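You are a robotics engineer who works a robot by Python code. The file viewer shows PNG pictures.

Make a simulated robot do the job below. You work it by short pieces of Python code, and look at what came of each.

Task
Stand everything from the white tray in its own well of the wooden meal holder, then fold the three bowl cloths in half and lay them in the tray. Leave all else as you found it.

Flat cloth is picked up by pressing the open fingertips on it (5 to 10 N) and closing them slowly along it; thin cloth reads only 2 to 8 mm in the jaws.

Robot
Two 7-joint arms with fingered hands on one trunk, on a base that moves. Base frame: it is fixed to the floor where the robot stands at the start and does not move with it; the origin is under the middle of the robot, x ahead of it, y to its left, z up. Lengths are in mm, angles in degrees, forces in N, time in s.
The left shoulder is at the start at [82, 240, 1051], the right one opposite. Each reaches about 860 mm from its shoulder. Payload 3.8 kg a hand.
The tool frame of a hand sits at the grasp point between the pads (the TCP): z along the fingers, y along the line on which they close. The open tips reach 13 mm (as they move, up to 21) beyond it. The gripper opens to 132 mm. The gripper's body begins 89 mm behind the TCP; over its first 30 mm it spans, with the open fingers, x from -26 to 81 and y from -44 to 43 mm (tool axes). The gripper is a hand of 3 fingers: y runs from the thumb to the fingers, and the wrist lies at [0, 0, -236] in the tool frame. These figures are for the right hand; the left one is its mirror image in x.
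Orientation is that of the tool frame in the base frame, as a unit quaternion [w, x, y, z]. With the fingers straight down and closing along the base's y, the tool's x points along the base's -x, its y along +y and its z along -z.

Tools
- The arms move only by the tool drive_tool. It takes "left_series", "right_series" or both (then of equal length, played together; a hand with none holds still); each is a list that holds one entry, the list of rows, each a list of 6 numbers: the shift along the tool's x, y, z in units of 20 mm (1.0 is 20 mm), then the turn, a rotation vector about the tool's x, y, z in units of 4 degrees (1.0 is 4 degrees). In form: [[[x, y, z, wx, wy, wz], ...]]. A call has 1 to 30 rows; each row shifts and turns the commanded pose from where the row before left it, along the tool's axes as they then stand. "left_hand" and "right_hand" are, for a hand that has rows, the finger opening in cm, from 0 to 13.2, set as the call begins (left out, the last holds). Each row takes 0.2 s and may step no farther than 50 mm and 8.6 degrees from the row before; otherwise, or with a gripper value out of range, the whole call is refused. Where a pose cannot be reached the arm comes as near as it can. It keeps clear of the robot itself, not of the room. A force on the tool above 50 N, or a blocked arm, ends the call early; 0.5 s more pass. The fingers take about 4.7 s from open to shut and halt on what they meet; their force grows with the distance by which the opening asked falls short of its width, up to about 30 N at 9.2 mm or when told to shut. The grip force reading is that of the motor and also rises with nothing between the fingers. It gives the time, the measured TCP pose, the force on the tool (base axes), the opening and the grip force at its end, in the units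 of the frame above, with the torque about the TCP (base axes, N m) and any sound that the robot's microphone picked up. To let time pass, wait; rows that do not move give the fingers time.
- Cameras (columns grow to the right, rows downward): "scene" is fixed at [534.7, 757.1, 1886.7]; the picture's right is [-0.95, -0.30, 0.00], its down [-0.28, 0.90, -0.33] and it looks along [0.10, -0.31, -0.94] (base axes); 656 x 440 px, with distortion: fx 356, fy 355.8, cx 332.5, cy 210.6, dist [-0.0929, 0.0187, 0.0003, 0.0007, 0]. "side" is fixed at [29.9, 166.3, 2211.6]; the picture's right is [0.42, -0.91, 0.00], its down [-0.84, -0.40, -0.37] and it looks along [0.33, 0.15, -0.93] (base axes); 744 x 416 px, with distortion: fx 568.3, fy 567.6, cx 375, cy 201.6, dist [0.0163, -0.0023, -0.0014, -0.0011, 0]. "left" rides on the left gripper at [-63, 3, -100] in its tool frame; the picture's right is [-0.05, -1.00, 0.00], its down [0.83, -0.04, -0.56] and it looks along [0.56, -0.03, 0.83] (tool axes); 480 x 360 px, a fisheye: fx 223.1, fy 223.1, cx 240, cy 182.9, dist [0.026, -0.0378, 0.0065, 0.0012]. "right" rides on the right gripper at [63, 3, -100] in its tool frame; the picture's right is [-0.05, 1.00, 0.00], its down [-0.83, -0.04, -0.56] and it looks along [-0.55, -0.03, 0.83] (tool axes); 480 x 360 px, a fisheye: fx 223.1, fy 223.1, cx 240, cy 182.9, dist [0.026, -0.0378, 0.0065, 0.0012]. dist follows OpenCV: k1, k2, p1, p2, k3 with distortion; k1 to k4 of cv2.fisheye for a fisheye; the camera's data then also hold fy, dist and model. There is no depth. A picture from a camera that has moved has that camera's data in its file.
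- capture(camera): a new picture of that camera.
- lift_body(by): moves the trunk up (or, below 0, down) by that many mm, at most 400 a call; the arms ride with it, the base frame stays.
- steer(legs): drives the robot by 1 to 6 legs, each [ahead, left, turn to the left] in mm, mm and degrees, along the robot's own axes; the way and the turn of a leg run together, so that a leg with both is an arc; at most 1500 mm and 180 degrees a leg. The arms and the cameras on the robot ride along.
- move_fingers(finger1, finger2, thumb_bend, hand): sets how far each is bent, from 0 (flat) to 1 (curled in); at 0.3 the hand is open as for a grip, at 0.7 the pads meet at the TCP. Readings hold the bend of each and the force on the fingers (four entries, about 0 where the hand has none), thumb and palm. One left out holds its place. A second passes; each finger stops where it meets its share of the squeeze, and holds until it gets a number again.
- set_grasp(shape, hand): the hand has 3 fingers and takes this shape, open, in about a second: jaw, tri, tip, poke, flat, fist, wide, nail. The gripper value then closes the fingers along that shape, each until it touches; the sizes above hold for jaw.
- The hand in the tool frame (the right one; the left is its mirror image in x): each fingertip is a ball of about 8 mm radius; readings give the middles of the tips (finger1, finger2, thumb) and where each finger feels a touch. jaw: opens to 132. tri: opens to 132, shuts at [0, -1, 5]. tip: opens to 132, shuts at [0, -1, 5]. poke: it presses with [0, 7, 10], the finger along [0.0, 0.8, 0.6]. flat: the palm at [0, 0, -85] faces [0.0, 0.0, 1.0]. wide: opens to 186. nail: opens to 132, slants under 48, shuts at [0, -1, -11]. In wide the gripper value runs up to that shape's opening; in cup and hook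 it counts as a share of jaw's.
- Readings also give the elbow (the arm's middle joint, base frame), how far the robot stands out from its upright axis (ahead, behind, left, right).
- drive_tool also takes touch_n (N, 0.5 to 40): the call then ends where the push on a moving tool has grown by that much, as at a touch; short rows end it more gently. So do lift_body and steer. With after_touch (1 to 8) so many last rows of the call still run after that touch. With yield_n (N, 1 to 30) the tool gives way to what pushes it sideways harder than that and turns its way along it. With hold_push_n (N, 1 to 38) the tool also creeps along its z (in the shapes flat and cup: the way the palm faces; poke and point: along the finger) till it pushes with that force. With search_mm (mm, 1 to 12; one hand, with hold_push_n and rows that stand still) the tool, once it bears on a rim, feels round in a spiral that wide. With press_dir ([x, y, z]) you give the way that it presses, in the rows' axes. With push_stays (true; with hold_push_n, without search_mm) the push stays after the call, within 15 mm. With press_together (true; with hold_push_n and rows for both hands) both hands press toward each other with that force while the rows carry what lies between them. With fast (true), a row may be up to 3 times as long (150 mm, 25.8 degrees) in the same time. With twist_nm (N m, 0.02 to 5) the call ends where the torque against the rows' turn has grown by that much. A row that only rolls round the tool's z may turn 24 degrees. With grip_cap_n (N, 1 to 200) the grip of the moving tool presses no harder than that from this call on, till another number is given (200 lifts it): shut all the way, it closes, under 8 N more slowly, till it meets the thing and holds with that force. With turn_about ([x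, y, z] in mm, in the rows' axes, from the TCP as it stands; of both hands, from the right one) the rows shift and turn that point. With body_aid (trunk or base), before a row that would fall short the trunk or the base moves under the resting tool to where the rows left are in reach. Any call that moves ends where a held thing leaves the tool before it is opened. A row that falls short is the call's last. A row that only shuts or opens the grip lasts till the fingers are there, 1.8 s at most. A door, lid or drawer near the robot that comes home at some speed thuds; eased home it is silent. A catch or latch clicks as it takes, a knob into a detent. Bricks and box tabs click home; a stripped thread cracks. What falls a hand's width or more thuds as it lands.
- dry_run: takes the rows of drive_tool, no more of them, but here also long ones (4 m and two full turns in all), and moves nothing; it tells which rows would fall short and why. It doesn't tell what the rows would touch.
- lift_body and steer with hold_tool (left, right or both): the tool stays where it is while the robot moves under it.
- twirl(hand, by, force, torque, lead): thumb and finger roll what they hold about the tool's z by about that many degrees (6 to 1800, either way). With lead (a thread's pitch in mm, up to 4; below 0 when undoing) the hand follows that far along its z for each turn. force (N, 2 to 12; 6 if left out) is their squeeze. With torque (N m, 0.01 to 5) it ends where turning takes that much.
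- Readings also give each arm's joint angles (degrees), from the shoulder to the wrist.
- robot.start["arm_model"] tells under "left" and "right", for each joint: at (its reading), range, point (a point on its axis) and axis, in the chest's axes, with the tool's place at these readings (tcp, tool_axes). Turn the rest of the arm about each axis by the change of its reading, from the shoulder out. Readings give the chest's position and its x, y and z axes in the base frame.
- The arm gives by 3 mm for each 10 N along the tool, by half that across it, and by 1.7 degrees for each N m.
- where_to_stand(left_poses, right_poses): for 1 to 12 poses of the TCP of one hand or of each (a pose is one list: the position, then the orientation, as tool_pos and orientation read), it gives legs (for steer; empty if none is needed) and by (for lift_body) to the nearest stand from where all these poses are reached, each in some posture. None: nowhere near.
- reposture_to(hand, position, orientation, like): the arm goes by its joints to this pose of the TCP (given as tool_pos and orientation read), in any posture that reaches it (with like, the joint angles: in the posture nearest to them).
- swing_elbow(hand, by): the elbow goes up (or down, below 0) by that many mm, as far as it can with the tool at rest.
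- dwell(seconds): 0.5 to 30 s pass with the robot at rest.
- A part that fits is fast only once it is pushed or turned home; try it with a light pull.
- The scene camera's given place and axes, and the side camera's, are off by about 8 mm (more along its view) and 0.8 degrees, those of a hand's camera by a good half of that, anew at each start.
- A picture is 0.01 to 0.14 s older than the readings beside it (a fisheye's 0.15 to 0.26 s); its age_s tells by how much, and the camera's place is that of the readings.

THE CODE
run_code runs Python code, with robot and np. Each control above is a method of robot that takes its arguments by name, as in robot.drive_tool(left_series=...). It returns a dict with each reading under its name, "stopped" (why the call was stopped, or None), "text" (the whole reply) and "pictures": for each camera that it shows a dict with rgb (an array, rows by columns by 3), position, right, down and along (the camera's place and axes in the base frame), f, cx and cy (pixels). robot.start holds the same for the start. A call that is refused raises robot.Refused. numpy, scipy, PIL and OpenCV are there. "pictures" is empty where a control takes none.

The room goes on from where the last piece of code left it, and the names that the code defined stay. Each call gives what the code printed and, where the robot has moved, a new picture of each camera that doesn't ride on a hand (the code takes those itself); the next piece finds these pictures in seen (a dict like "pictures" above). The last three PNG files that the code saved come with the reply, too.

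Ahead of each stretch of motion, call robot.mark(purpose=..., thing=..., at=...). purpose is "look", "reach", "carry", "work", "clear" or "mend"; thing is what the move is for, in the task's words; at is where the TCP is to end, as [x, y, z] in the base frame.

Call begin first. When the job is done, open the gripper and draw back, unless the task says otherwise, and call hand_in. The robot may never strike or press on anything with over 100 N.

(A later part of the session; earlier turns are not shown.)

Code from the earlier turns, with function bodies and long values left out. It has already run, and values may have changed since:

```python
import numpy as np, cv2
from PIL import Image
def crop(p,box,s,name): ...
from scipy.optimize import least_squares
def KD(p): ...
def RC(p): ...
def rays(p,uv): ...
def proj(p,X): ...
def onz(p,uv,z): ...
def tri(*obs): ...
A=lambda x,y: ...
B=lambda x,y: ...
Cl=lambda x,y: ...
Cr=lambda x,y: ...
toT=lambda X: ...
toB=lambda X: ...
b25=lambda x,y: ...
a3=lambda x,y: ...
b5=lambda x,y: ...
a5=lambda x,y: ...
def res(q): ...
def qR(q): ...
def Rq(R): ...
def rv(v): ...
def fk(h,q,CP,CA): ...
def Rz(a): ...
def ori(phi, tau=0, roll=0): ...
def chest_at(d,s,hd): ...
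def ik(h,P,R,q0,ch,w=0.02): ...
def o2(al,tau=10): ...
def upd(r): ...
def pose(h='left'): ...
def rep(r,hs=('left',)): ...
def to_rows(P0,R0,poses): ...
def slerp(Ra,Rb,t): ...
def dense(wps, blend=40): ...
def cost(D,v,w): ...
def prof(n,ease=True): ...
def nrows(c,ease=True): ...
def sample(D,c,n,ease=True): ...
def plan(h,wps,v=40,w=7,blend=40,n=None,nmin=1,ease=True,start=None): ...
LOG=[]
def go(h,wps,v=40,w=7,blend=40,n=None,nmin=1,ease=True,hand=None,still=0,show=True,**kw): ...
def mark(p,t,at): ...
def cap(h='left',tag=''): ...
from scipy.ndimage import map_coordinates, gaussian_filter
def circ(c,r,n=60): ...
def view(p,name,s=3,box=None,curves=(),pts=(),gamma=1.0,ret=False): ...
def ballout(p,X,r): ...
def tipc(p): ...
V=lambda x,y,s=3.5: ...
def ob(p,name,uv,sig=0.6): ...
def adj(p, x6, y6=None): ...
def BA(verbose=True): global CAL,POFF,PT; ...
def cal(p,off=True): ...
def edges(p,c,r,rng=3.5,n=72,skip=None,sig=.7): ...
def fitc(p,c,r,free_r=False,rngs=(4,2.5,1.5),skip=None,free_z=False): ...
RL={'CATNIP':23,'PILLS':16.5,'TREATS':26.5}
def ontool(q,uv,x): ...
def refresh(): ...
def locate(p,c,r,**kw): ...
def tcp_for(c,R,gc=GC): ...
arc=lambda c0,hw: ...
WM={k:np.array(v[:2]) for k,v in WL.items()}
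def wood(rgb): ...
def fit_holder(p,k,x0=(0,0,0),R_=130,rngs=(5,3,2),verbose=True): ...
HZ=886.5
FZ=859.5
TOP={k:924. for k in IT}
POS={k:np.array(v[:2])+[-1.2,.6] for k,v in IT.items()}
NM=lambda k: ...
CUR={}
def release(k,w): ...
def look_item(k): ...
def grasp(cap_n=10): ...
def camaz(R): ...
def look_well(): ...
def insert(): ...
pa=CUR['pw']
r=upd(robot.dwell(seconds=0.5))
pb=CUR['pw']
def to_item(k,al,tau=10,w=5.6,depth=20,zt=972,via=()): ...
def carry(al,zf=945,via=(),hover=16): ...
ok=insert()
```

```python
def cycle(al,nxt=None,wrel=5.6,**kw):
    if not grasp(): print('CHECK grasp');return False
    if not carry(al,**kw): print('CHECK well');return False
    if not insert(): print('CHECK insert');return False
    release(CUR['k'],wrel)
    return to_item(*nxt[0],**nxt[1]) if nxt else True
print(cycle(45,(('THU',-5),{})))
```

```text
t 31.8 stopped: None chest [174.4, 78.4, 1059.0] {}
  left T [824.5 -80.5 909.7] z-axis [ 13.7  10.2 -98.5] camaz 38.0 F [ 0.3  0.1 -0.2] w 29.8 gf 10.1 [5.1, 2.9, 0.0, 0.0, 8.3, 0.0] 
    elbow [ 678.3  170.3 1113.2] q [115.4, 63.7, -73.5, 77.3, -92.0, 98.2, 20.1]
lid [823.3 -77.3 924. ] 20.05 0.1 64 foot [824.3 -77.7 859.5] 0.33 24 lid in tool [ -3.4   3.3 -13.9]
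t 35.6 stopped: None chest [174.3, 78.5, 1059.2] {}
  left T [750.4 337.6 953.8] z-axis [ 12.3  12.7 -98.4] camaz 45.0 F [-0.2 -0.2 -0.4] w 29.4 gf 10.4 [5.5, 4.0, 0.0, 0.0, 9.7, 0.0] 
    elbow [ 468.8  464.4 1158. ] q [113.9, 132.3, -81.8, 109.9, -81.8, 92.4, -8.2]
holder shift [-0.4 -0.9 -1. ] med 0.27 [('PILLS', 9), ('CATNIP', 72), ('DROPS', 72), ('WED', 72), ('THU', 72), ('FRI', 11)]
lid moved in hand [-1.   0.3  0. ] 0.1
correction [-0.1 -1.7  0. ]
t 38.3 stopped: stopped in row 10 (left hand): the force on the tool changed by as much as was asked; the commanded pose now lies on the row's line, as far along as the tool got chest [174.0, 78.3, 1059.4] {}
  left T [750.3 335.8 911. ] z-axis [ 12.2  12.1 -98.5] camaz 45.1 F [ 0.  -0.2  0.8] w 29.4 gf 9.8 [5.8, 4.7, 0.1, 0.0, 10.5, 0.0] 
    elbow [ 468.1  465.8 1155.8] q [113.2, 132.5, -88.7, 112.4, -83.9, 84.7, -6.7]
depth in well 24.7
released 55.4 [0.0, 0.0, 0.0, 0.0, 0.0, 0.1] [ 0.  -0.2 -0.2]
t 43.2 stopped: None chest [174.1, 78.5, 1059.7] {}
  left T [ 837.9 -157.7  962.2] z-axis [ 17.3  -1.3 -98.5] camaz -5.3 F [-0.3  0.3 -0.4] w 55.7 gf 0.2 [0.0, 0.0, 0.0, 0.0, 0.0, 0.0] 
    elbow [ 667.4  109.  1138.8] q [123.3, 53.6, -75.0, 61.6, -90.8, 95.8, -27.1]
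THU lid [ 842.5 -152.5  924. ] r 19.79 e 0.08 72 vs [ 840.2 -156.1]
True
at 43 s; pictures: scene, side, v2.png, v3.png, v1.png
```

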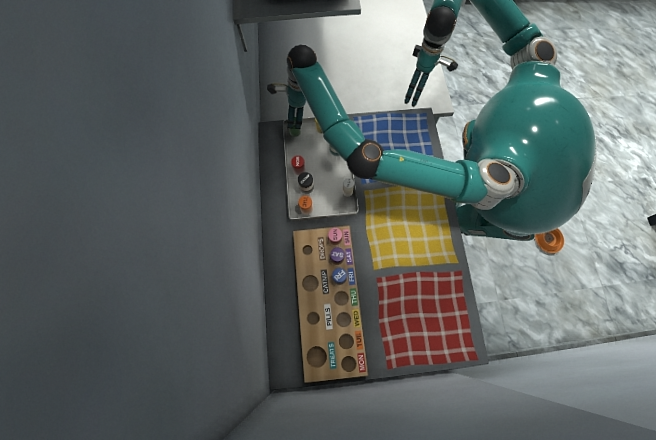

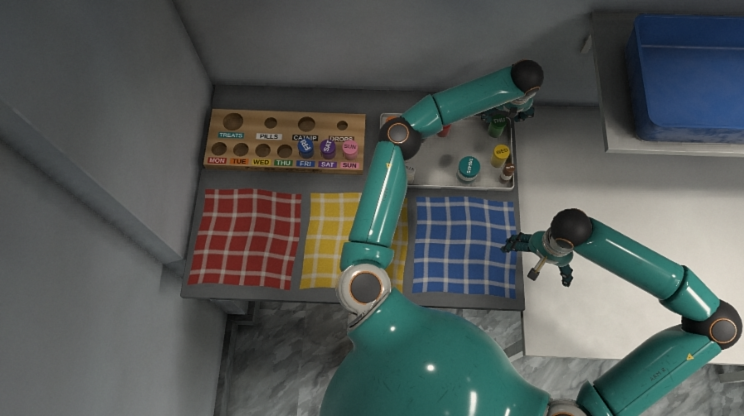

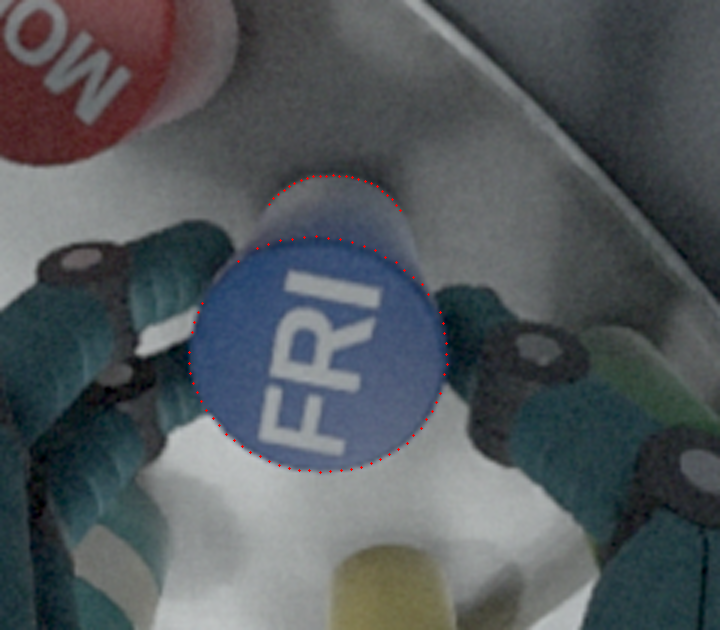

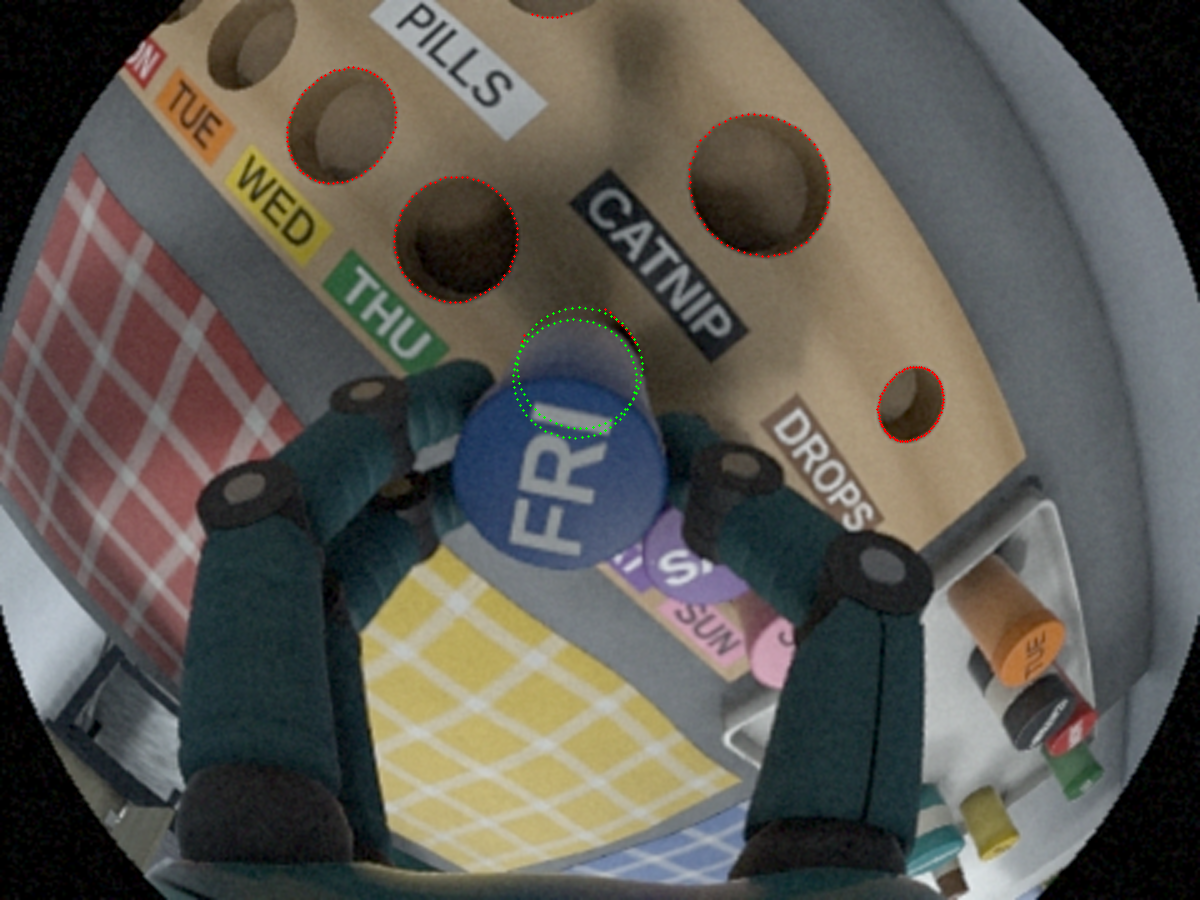

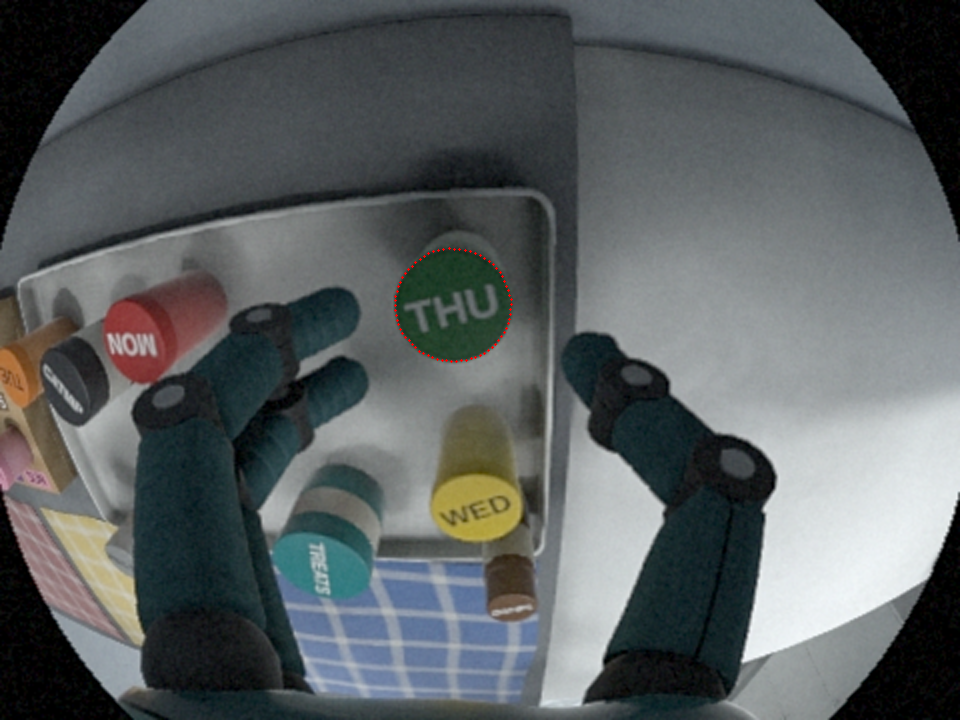

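```python
q=cal(CUR['p'],False)
for k in ('WED','TREATS','MON'):
    c,r_,e,E=fitc(q,np.r_[POS[k]+[1.5,3],TOP[k]],RL.get(k,20),free_r=True,rngs=(5,3,1.5));print(k,c,r_,e,len(E),POS[k])
pTHU=CUR['p']
POS['WED']=POS['WED']+[2,3]
for k in WM: WM[k]=WM[k]+[-.4,-.9]
HZ=885.5
print(cycle(45,(('WED',-8),{})))
```

```text
WED [ 753.  -156.3  924. ] 19.734100861411413 0.120248373904694 67 [ 752.7 -158.8]
TREATS [711.1 -74.3 923. ] 26.08766558565988 0.17139849062347512 60 [709.7 -76.8]
MON [838.5 -11.5 924. ] 19.17735290479663 0.18093844610342397 51 [839.  -15.6]
t 46.1 stopped: None chest [174.5, 78.4, 1058.3] {}
  left T [ 842.4 -154.5  910. ] z-axis [ 17.5  -1.3 -98.4] camaz -4.7 F [-0.1 -0.3 -0.2] w 31.0 gf 7.7 [3.6, 3.2, 0.0, 0.1, 6.9, 0.0] 
    elbow [ 673.1  117.2 1118. ] q [119.7, 54.7, -78.3, 64.9, -90.6, 89.7, -24.9]
lid [ 842.1 -150.3  924. ] 19.98 0.07 63 foot [ 843.  -150.9  859.5] 0.1 22 lid in tool [ -1.8   4.2 -13.9]
t 50.6 stopped: None chest [174.0, 78.3, 1059.6] {}
  left T [752.8 393.8 951.1] z-axis [ 11.8  12.4 -98.5] camaz 44.7 F [-0.1 -0.1 -0.6] w 30.4 gf 10.2 [4.6, 4.4, 0.1, 0.0, 8.9, 0.1] 
    elbow [ 447.6  473.3 1152. ] q [116.2, 136.2, -86.3, 103.9, -83.1, 91.6, -18.9]
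holder shift [-0.5 -0.6 -0.1] med 0.27 [('PILLS', 72), ('CATNIP', 72), ('TUE', 72), ('WED', 72), ('THU', 24)]
lid moved in hand [-0.6 -0.9  0. ] 0.15
correction [-0.6 -0.2  0. ]
t 53.1 stopped: stopped in row 9 (left hand): the force on the tool changed by as much as was asked; the commanded pose now lies on the row's line, as far along as the tool got chest [173.9, 78.1, 1059.2] {}
  left T [751.8 393.7 910.5] z-axis [ 11.8  12.4 -98.5] camaz 44.7 F [-0.2 -0.3  0.4] w 30.4 gf 10.4 [4.7, 4.6, 0.0, 0.1, 9.2, 0.1] 
    elbow [ 445.8  474.2 1149. ] q [115.6, 136.6, -92.8, 106.3, -84.8, 84.6, -17.5]
depth in well 25.4
released 54.4 [0.0, 0.0, 0.1, 0.0, 0.0, 0.0] [-0.2 -0.4 -0.3]
t 58.4 stopped: None chest [174.3, 78.2, 1058.4] {}
  left T [ 755.4 -156.2  964.3] z-axis [ 17.4  -2.1 -98.5] camaz -7.9 F [0.2 0.4 0.1] w 54.7 gf 0.0 [0.0, 0.0, 0.0, 0.0, 0.0, 0.0] 
    elbow [ 668.7  140.7 1151. ] q [125.3, 59.7, -76.3, 84.4, -86.1, 95.6, -12.3]
WED lid [ 753.7 -156.1  924. ] r 19.85 e 0.15 68 vs [ 754.7 -155.8]
True
at 58 s; pictures: scene, side, v2.png, v3.png, v1.png
```

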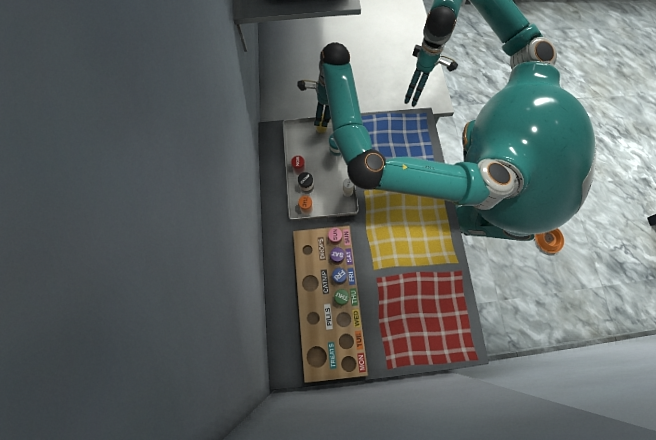

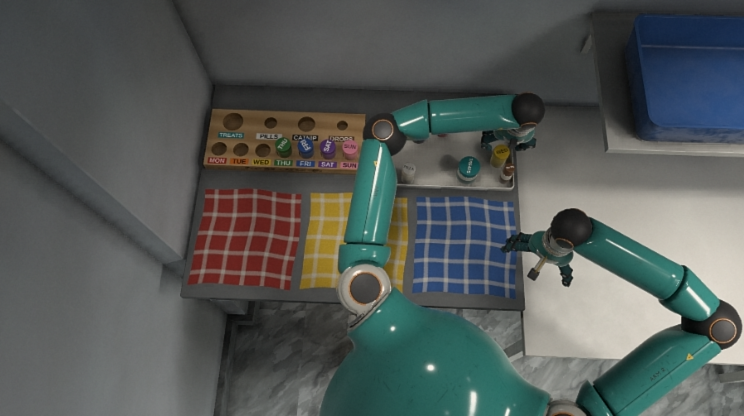

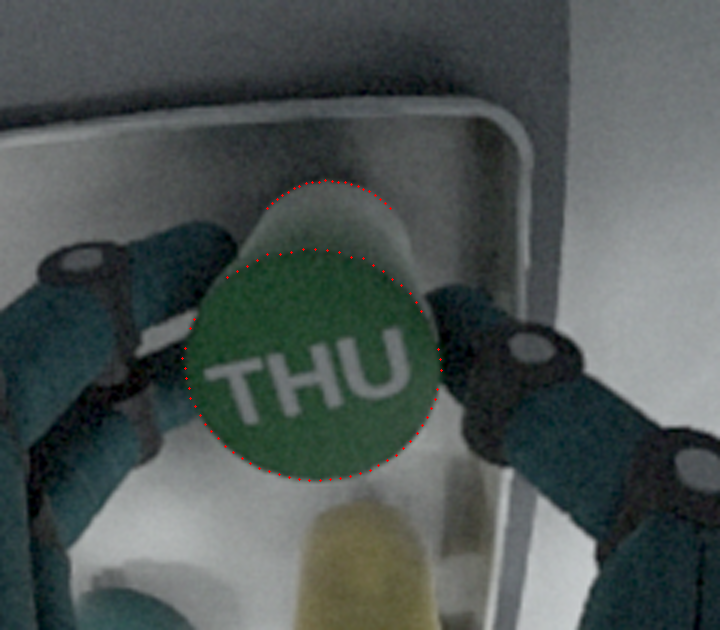

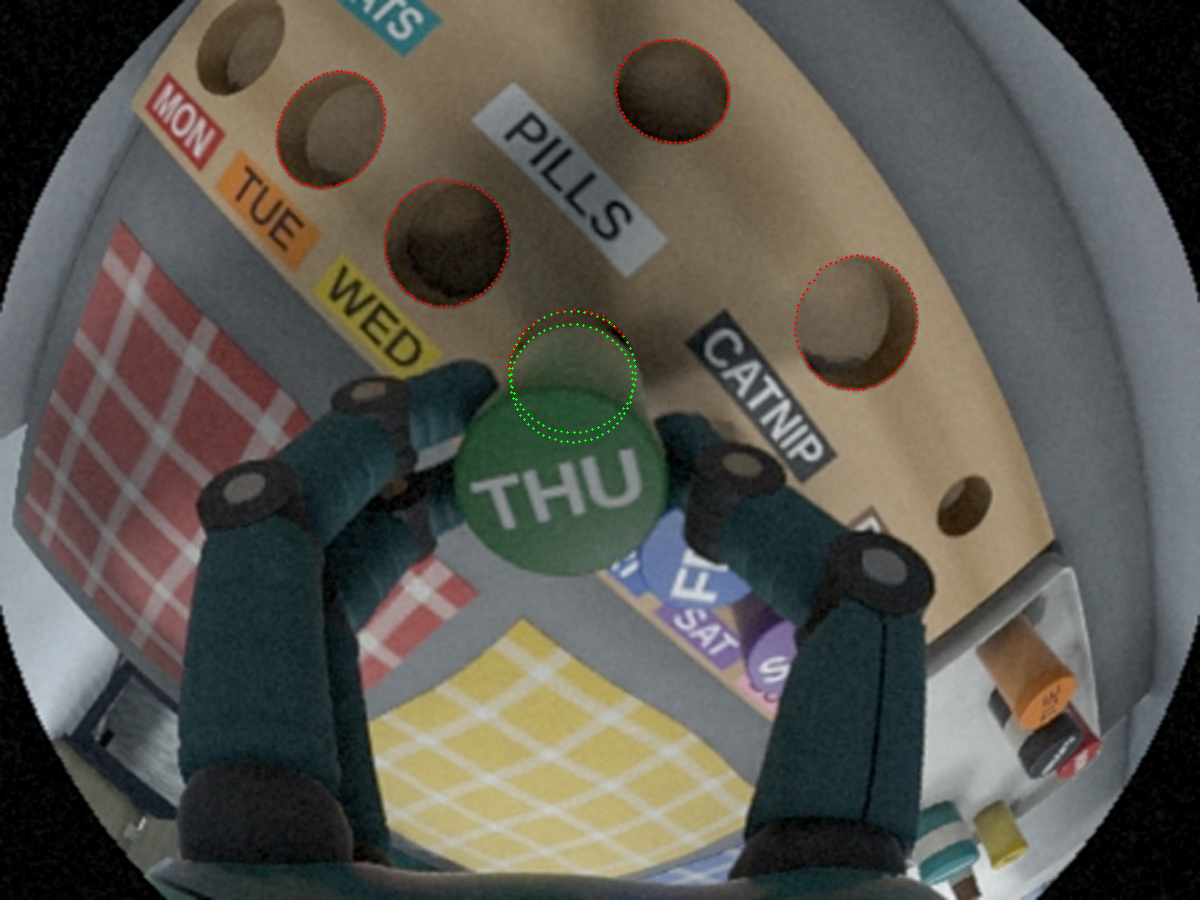

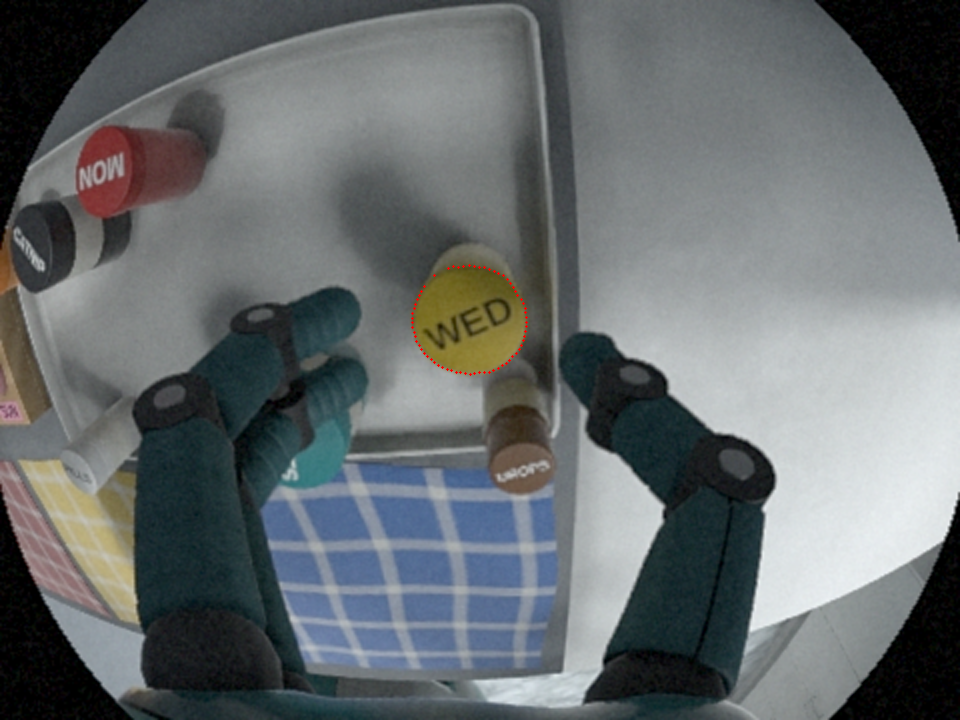

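```python
pWED=CUR['p']
for k in WM: WM[k]=WM[k]+[-.5,-.6]
print(cycle(45,(('TUE',38),{})))
```

```text
t 61.4 stopped: None chest [174.4, 78.2, 1058.4] {}
  left T [ 752.4 -158.7  909.9] z-axis [ 17.4  -2.9 -98.4] camaz -7.7 F [-0.1 -0.3 -0.3] w 29.1 gf 7.4 [4.5, 3.0, 0.0, 0.1, 7.7, 0.0] 
    elbow [ 674.8  145.1 1126. ] q [120.0, 59.7, -77.4, 88.2, -89.4, 90.1, -9.4]
lid [ 754.1 -155.1  924. ] 20.07 0.12 64 foot [ 754.3 -155.3  859.5] 0.1 21 lid in tool [ -3.7   3.7 -13.7]
t 66.1 stopped: None chest [173.9, 78.5, 1059.7] {}
  left T [753.  450.6 953.4] z-axis [ 12.8  12.8 -98.4] camaz 44.7 F [-0.4 -0.1 -0.6] w 29.1 gf 10.8 [6.3, 3.9, 0.0, 0.1, 10.3, 0.1] 
    elbow [ 433.   479.7 1144.9] q [118.4, 139.2, -89.1, 96.8, -85.0, 91.7, -28.9]
holder shift [-0.3 -0.4 -1. ] med 0.31 [('TREATS', 36), ('PILLS', 72), ('MON', 72), ('TUE', 70), ('WED', 18)]
lid moved in hand [-0.2 -0.9  0. ] 0.14
correction [-2.4 -1.1  0. ]
t 68.8 stopped: stopped in row 10 (left hand): the force on the tool changed by as much as was asked; the commanded pose now lies on the row's line, as far along as the tool got chest [173.7, 78.6, 1059.8] {}
  left T [750.3 449.6 911.1] z-axis [ 12.5  12.1 -98.5] camaz 44.9 F [0.  2.1 0.4] w 29.1 gf 10.2 [7.3, 3.9, 0.0, 0.1, 9.7, 0.0] 
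    elbow [ 428.4  481.5 1140. ] q [118.6, 140.1, -96.3, 99.8, -85.9, 84.6, -27.3]
depth in well 23.8
released 55.0 [0.0, 0.1, 0.0, 0.0, 0.1, 0.1] [-0.  -0.1 -0.5]
t 72.8 stopped: None chest [173.8, 78.5, 1059.7] {}
  left T [825.8 119.4 963.3] z-axis [ 14.2  11.3 -98.3] camaz 38.4 F [-0.2  0.1 -0.4] w 55.4 gf 0.1 [0.0, 0.0, 0.0, 0.0, 0.0, 0.0] 
    elbow [ 623.9  336.2 1155. ] q [119.9, 95.7, -79.5, 95.6, -84.6, 98.0, 7.9]
TUE lid [824.9 119.2 924. ] r 19.73 e 0.12 72 vs [826.5 120.6]
True
at 73 s; pictures: scene, side, v2.png, v3.png, v1.png
```

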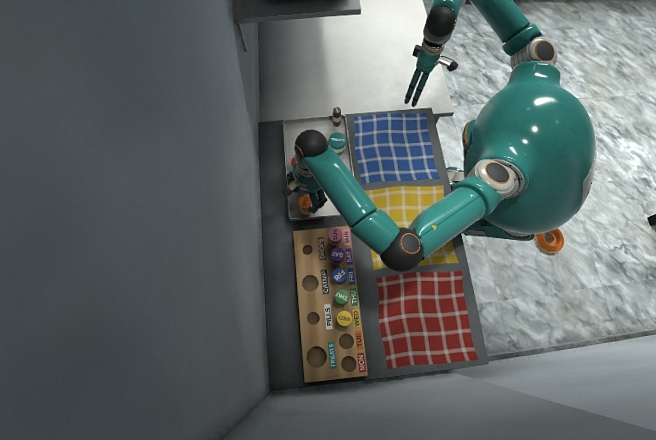

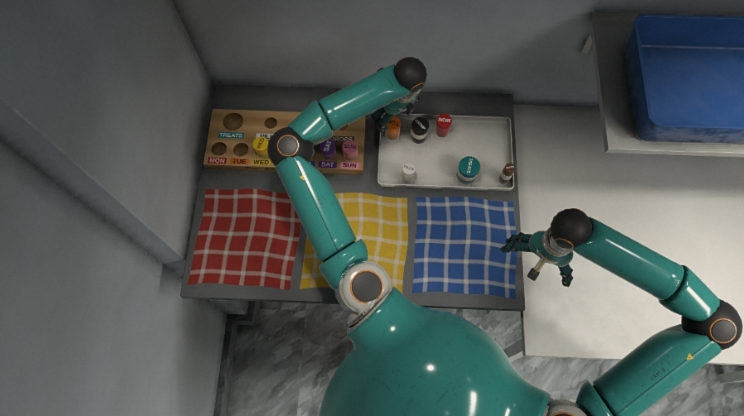

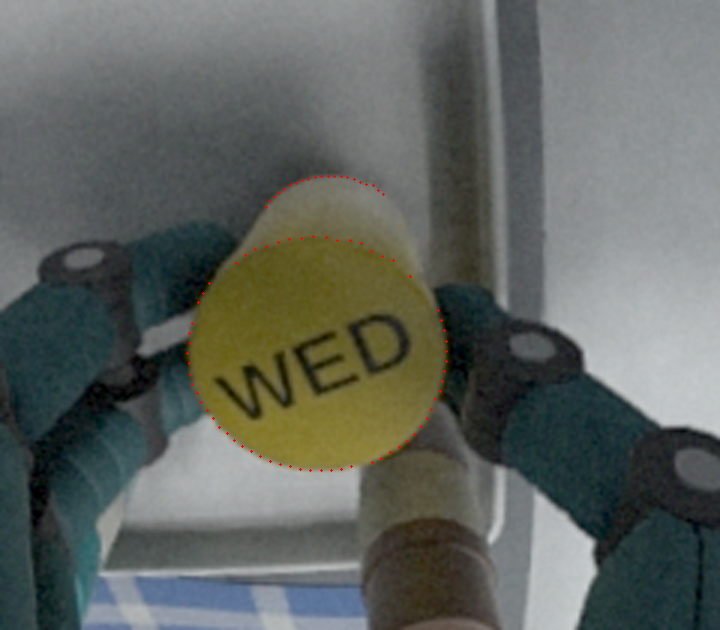

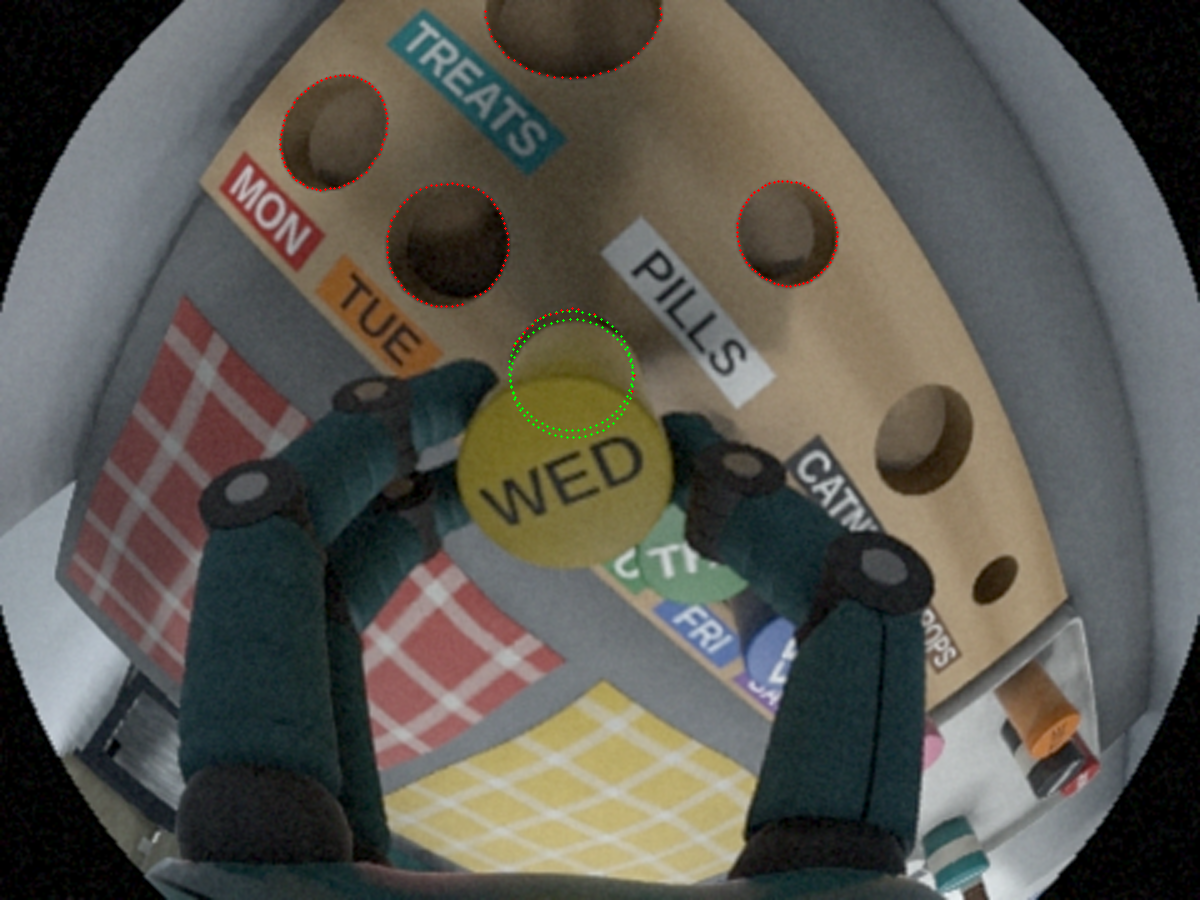

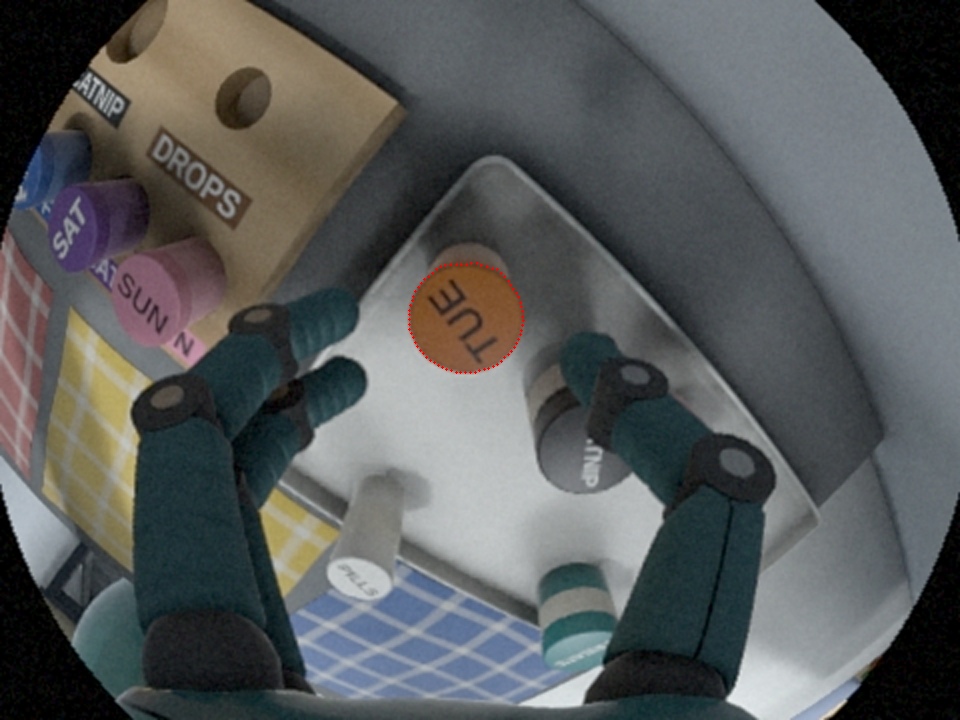

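```python
for k in WM: WM[k]=WM[k]+[-.3,-.4]
pwWED=CUR['pw'];pgWED=CUR['pg']
POS['CATNIP']=np.array([821.,50.5])
print(cycle(45,(('CATNIP',-22),dict(w=6.2,depth=19))))
pwTUE=CUR['pw']
```

```text
t 75.9 stopped: None chest [173.9, 78.5, 1059.7] {}
  left T [826.3 116.7 909.7] z-axis [ 13.1  10.5 -98.6] camaz 37.8 F [-0.3 -0.3 -0.2] w 29.4 gf 7.7 [3.7, 3.2, 0.0, 0.1, 7.0, 0.1] 
    elbow [ 625.9  338.6 1142.2] q [113.8, 95.7, -80.9, 98.1, -85.9, 90.3, 9.0]
lid [824.  120.1 924. ] 20.0 0.1 60 foot [824.9 119.3 859.5] 0.21 24 lid in tool [ -2.7   4.2 -14. ]
t 79.7 stopped: None chest [173.7, 78.5, 1060.9] {}
  left T [751.6 508.9 951.1] z-axis [ 11.8  12.4 -98.5] camaz 44.7 F [-0.6 -0.1 -0.5] w 30.1 gf 10.0 [6.6, 3.8, 0.1, 0.0, 9.7, 0.0] 
    elbow [ 427.8  482.9 1138.1] q [120.8, 140.2, -92.6, 87.1, -86.4, 91.5, -39.7]
holder shift [-0.2 -0.9  0.6] med 0.27 [('TREATS', 68), ('PILLS', 72), ('MON', 71), ('TUE', 11)]
lid moved in hand [-0.8 -0.1  0. ] 0.14
correction [-0.4 -1.6  0. ]
t 81.2 stopped: stopped in row 5 (left hand): the force on the tool changed by as much as was asked; the commanded pose now lies on the row's line, as far along as the tool got chest [173.6, 78.3, 1060.9] {}
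  left T [751.3 507.2 936.4] z-axis [ 12.   12.4 -98.5] camaz 44.7 F [-0.6 -0.6  0.5] w 30.7 gf 9.9 [7.1, 4.1, 0.1, 0.0, 10.2, 0.0] 
    elbow [ 426.   483.7 1138.1] q [120.5, 140.6, -94.9, 88.5, -86.1, 88.9, -38.9]
depth in well -0.1
CHECK insert
False
at 81 s; pictures: scene, side, v2.png, v3.png
```

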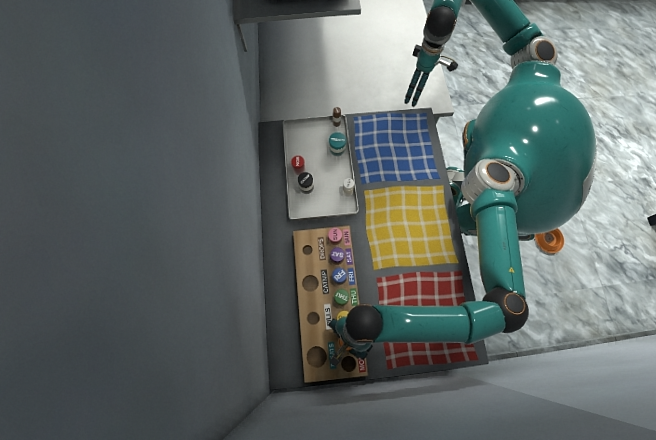

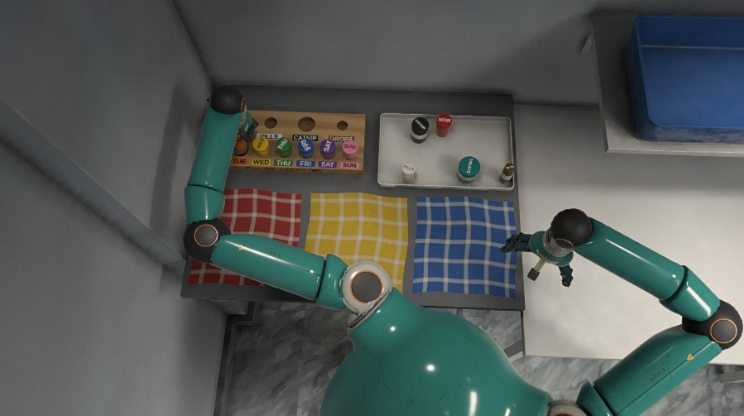

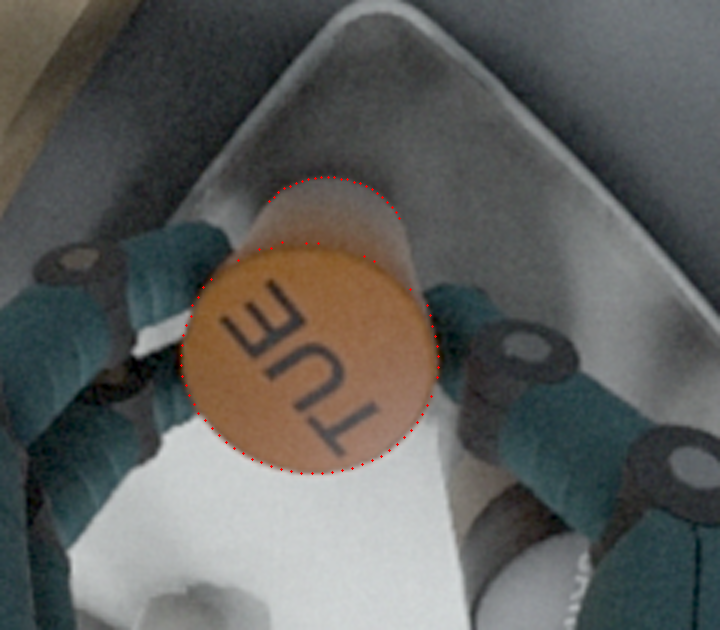

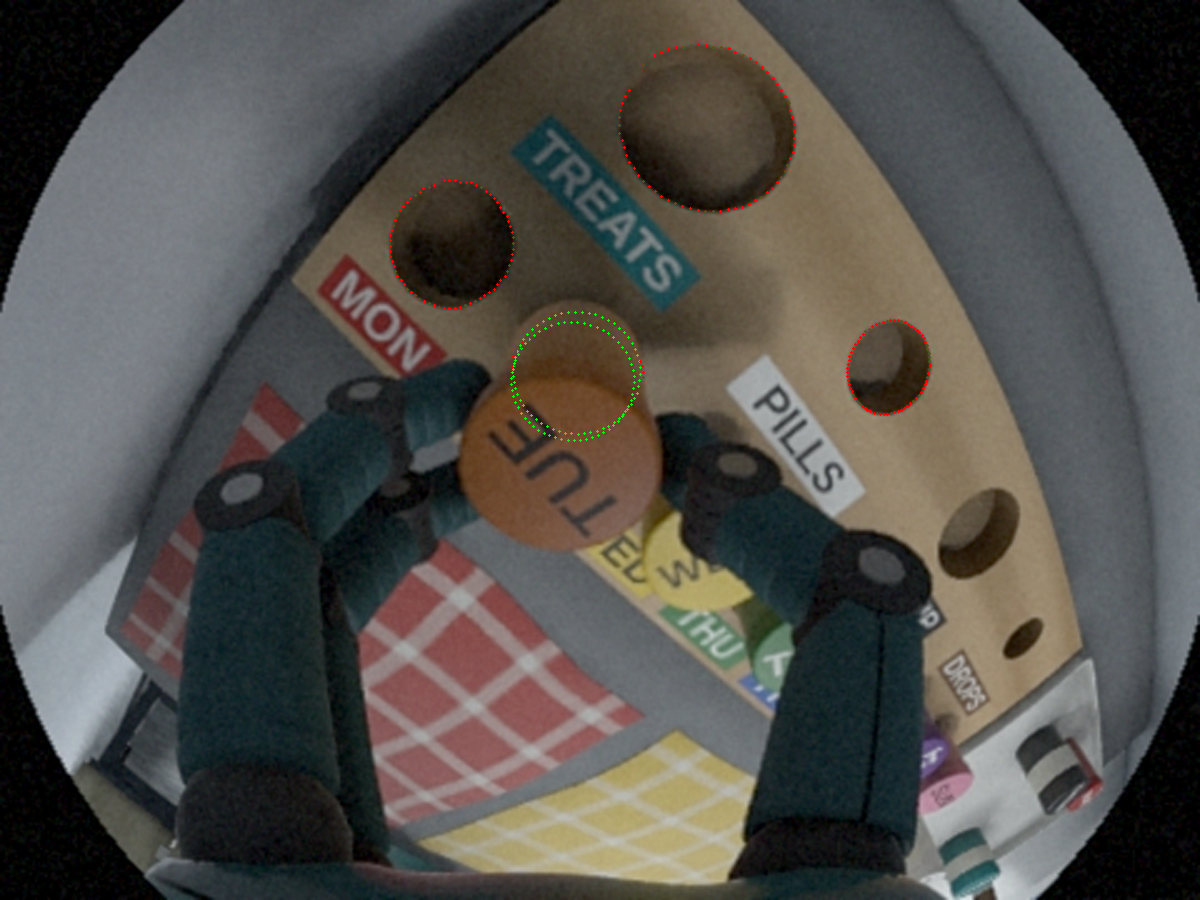

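```python
pn=cap('left','TUErim')
box=(160,95,300,240)
ims=[view(p,'',5,box=box,gamma=.55,ret=True) for p in (CUR['pg'],CUR['pw'],pn)]
Image.fromarray(np.hstack(ims)).save('v4.png')
print(LOG[-2]);print(LOG[-1])
```

```text
clock: 79.7
left_tool_pos: [491.7, 763.0, 951.1]
left_orientation: [0.07, -0.556, 0.827, 0.05]
left_force: [-0.5, -0.3, -0.5]
left_mean force: [-0.12, -0.32, -0.73]
left_wrist_torque: [0.04, -0.09, -0.02]
left_grip_width: 30.1
left_finger_force: 10.0
left_shape: jaw
left_bend: [0.59, 0.62, 0.62]
left_finger forces: [6.6, 3.8, 0.1, 0.0, 9.7, 0.0]
left_fingertips: [[-11.9, 25.2, 4.7], [11.8, 21.7, 4.9], [0.1, -21.7, 4.1]]
left_touch: [[-8.4, 20.5, 5.2], [8.2, 17.0, 4.9], [-0.1, -15.7, 3.8]]
left_joint angles: [120.8, 140.2, -92.6, 87.1, -86.4, 91.5, -39.7]
left_elbow: [204.1, 612.0, 1138.1]
right_tool_pos: [489.6, -16.7, 999.7]
right_orientation: [-0.001, 0.091, 0.996, 0.003]
right_force: [-0.1, -0.2, -0.2]
right_mean force: [0.0, -0.13, 0.02]
right_wrist_torque: [0.03, -0.02, 0.0]
right_grip_width: 131.8
right_finger_force: 0.2
right_shape: jaw
right_bend: [0.3, 0.3, 0.3]
right_finger forces: [0.0, 0.0, 0.0, 0.0, 0.0, 0.0]
right_fingertips: [[11.6, 74.0, 4.8], [-11.7, 73.9, 4.3], [-0.8, -74.4, 4.4]]
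right_joint angles: [132.0, 53.1, -66.5, 116.3, 115.4, -96.7, 6.3]
right_elbow: [442.1, -309.0, 1187.0]
left joints allow a turn about the tool's z of: [130.0, -210.0]
trunk travel left (down, up): [-361.0, 121.0]
robot x, y, heading: [130.2, 85.0, -9.9]
stands out: [450.0, 280.0, 790.0, 400.0]
chest position: [173.7, 78.5, 1060.9]
chest axes: [[0.8692, -0.1532, -0.4701], [0.1736, 0.9848, 0.0], [0.463, -0.0816, 0.8826]]
clock: 81.2
left_tool_pos: [492.1, 761.3, 936.4]
left_orientation: [0.071, -0.556, 0.827, 0.05]
left_force: [-0.3, -0.8, 0.5]
left_wrist_torque: [0.09, -0.01, 0.0]
left_grip_width: 30.7
left_finger_force: 9.9
left_shape: jaw
left_bend: [0.59, 0.61, 0.62]
left_finger forces: [7.1, 4.1, 0.1, 0.0, 10.2, 0.0]
left_fingertips: [[-11.9, 25.2, 4.7], [11.8, 21.7, 4.9], [0.1, -21.7, 4.1]]
left_touch: [[-8.6, 20.9, 5.1], [7.5, 17.5, 5.3], [0.1, -16.6, 4.0]]
left_joint angles: [120.5, 140.6, -94.9, 88.5, -86.1, 88.9, -38.9]
left_elbow: [202.1, 612.1, 1138.1]
right_tool_pos: [489.5, -16.9, 999.7]
right_orientation: [-0.001, 0.091, 0.996, 0.003]
right_force: [0.2, 0.1, -0.1]
right_wrist_torque: [-0.01, 0.03, 0.0]
right_grip_width: 131.8
right_finger_force: 0.0
right_shape: jaw
right_bend: [0.3, 0.3, 0.3]
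right_finger forces: [0.0, 0.0, 0.1, 0.1, 0.0, 0.0]
right_fingertips: [[11.6, 74.0, 4.8], [-11.7, 73.9, 4.3], [-0.8, -74.4, 4.4]]
right_joint angles: [132.0, 53.1, -66.5, 116.3, 115.4, -96.7, 6.3]
right_elbow: [442.1, -309.0, 1187.0]
left joints allow a turn about the tool's z of: [130.0, -210.0]
trunk travel left (down, up): [-362.0, 120.0]
robot x, y, heading: [130.2, 85.0, -9.9]
stands out: [450.0, 280.0, 790.0, 400.0]
chest position: [173.6, 78.3, 1060.9]
chest axes: [[0.8692, -0.1531, -0.4701], [0.1736, 0.9848, 0.0002], [0.4629, -0.0817, 0.8826]]
stopped in row 5 (left hand): the force on the tool changed by as much as was asked; the commanded pose now lies on the row's line, as far along as the tool got
at 81 s; pictures: none, as the robot has not moved
```

View /workdir/runs/start0/v4.png

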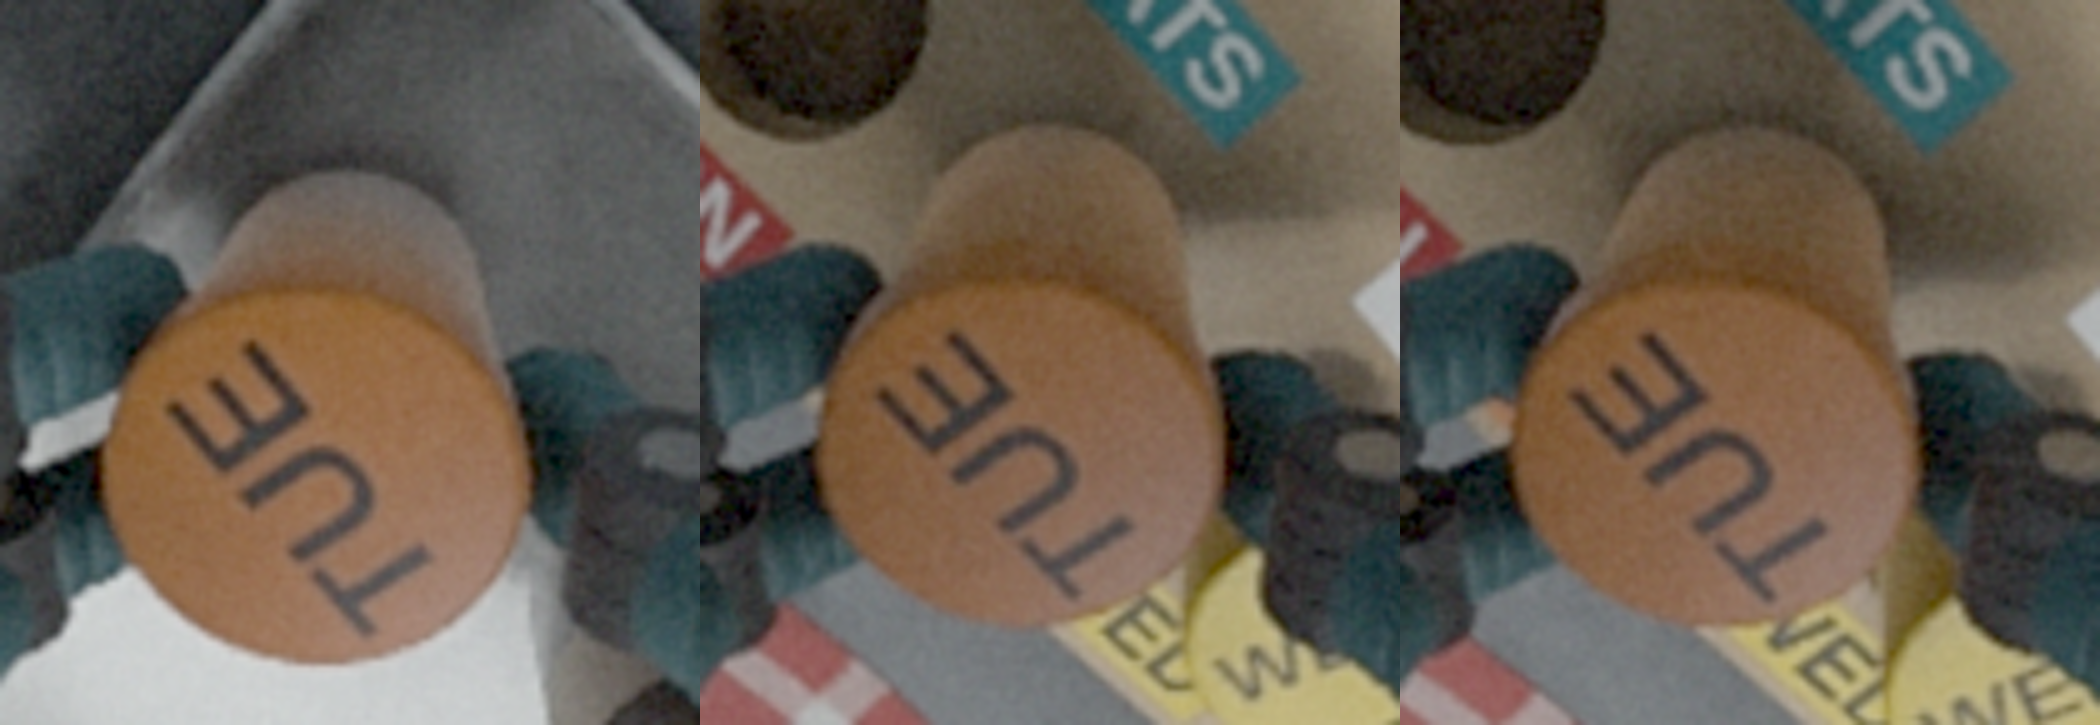

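```python
def circ3(c,ax,r,n=72):
    ax=ax/np.linalg.norm(ax);e1=np.array([1,0,0.])-ax*ax[0];e1/=np.linalg.norm(e1);e2=np.cross(ax,e1)
    a=np.linspace(0,2*np.pi,n,endpoint=False);return c+r*(np.outer(np.cos(a),e1)+np.outer(np.sin(a),e2))
def edges_uv(p,u0,idx,rng,sig=.8,thr=.1):
    im=np.sqrt(np.stack([gaussian_filter(p['rgb'][...,i].astype(float),sig) for i in range(3)],-1)+4)
    t=np.roll(u0,-1,0)-np.roll(u0,1,0);nr=np.c_[t[:,1],-t[:,0]];nr/=np.linalg.norm(nr,axis=1)[:,None];ts=np.arange(-rng,rng+.01,.1);out=[]
    for i in idx:
        g=0;tt=t[i]/np.linalg.norm(t[i])
        for o in(-1,0,1):
            uv=u0[i]+ts[:,None]*nr[i]+o*tt
            g=g+np.stack([map_coordinates(im[...,k],[uv[:,1]+.4*nr[i,1],uv[:,0]+.4*nr[i,0]],order=1)-map_coordinates(im[...,k],[uv[:,1]-.4*nr[i,1],uv[:,0]-.4*nr[i,0]],order=1) for k in range(3)],-1)/3
        g=gaussian_filter(np.linalg.norm(g,axis=1),4);j=g.argmax()
        if 0<j<len(ts)-1 and g[j]>thr: out.append(u0[i]+ts[j]*nr[i])
    return np.array(out).reshape(-1,2)
def fit_tube(p,lid,foot,rl,rb,rngs=(4,3,2,1.5)):
    q=cal(p,False);L=np.linalg.norm(lid-foot);ax=(lid-foot)/L;x=np.r_[lid,ax[:2]/ax[2]];o=toT(q['position'])
    az=np.degrees(np.arctan2(*(o-lid)[1::-1]));ang=np.arange(72)*5.;da=abs((ang-az+180)%360-180)
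    def geo(x): a=np.r_[x[3:],1];a/=np.linalg.norm(a);return x[:3],a,x[:3]-a*L
    def rad(E,c,a):
        d=toT(rays(q,E));X=o+d*(((c-o)@a)/(d@a))[:,None];return np.linalg.norm(X-c,axis=1)
    for rg in rngs:
        c,a,f=geo(x)
        E1=edges_uv(q,proj(q,toB(circ3(c,a,rl))),np.where(da>35)[0],rg);E2=edges_uv(q,proj(q,toB(circ3(f,a,rb))),np.where(da<62)[0],rg)
        def res(x):
            c,a,f=geo(x);return np.r_[rad(E1,c,a)-rl,(rad(E2,f,a)-rb)*.7]
        s=least_squares(res,x,loss='cauchy',f_scale=.25);x=s.x
    c,a,f=geo(x);return c,a,f,float(np.median(abs(s.fun))),E1,E2
P,R=pose();ld=toT(P+R@CUR['lid']);ft=toT(P+R@CUR['foot']);zt=toT(R[:,2])
l0=ld+[0,0,-5];f0=l0+zt*64.5*.7+np.array([0,0,-64.5])*.3
ims=[]
for p,l,f in((CUR['pg'],None,None),(pn,l0,f0)):
    if l is None: P_,R_=p['tool'];l=toT(P_+R_@CUR['lid']);f=toT(P_+R_@CUR['foot'])
    c,a,f,e,E1,E2=fit_tube(p,l,f,20,18);print('lid',c,'axis',a*100,'foot',f,round(e,2),len(E1),len(E2))
    q=cal(p,False)
    ims.append(view(p,'',6,box=box,gamma=.55,ret=True,pts=[E1,E2],curves=[proj(q,toB(circ3(c,a,20))),proj(q,toB(circ3(f,a,18)))]))
print('old',ld,ft)
x,Es=fit_holder(pn,'TUE',R_=135);print(WM['TUE']+x[:2])
Image.fromarray(np.hstack(ims)).save('v5.png')
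```

```text
lid [823.9 120.2 924.1] axis [ -1.6   1.4 100. ] foot [824.9 119.3 859.6] 0.11 53 24
lid [748.1 510.5 945.9] axis [-8.7 -5.7 99.5] foot [753.7 514.1 881.9] 0.13 48 23
old [748.5 510.3 950.7] [749.2 510.2 886.2]
holder shift [-0.4 -1.1  0.2] med 0.23 [('TREATS', 72), ('PILLS', 72), ('MON', 70), ('TUE', 5)]
[748.8 510.1]
at 81 s; pictures: v5.png
```

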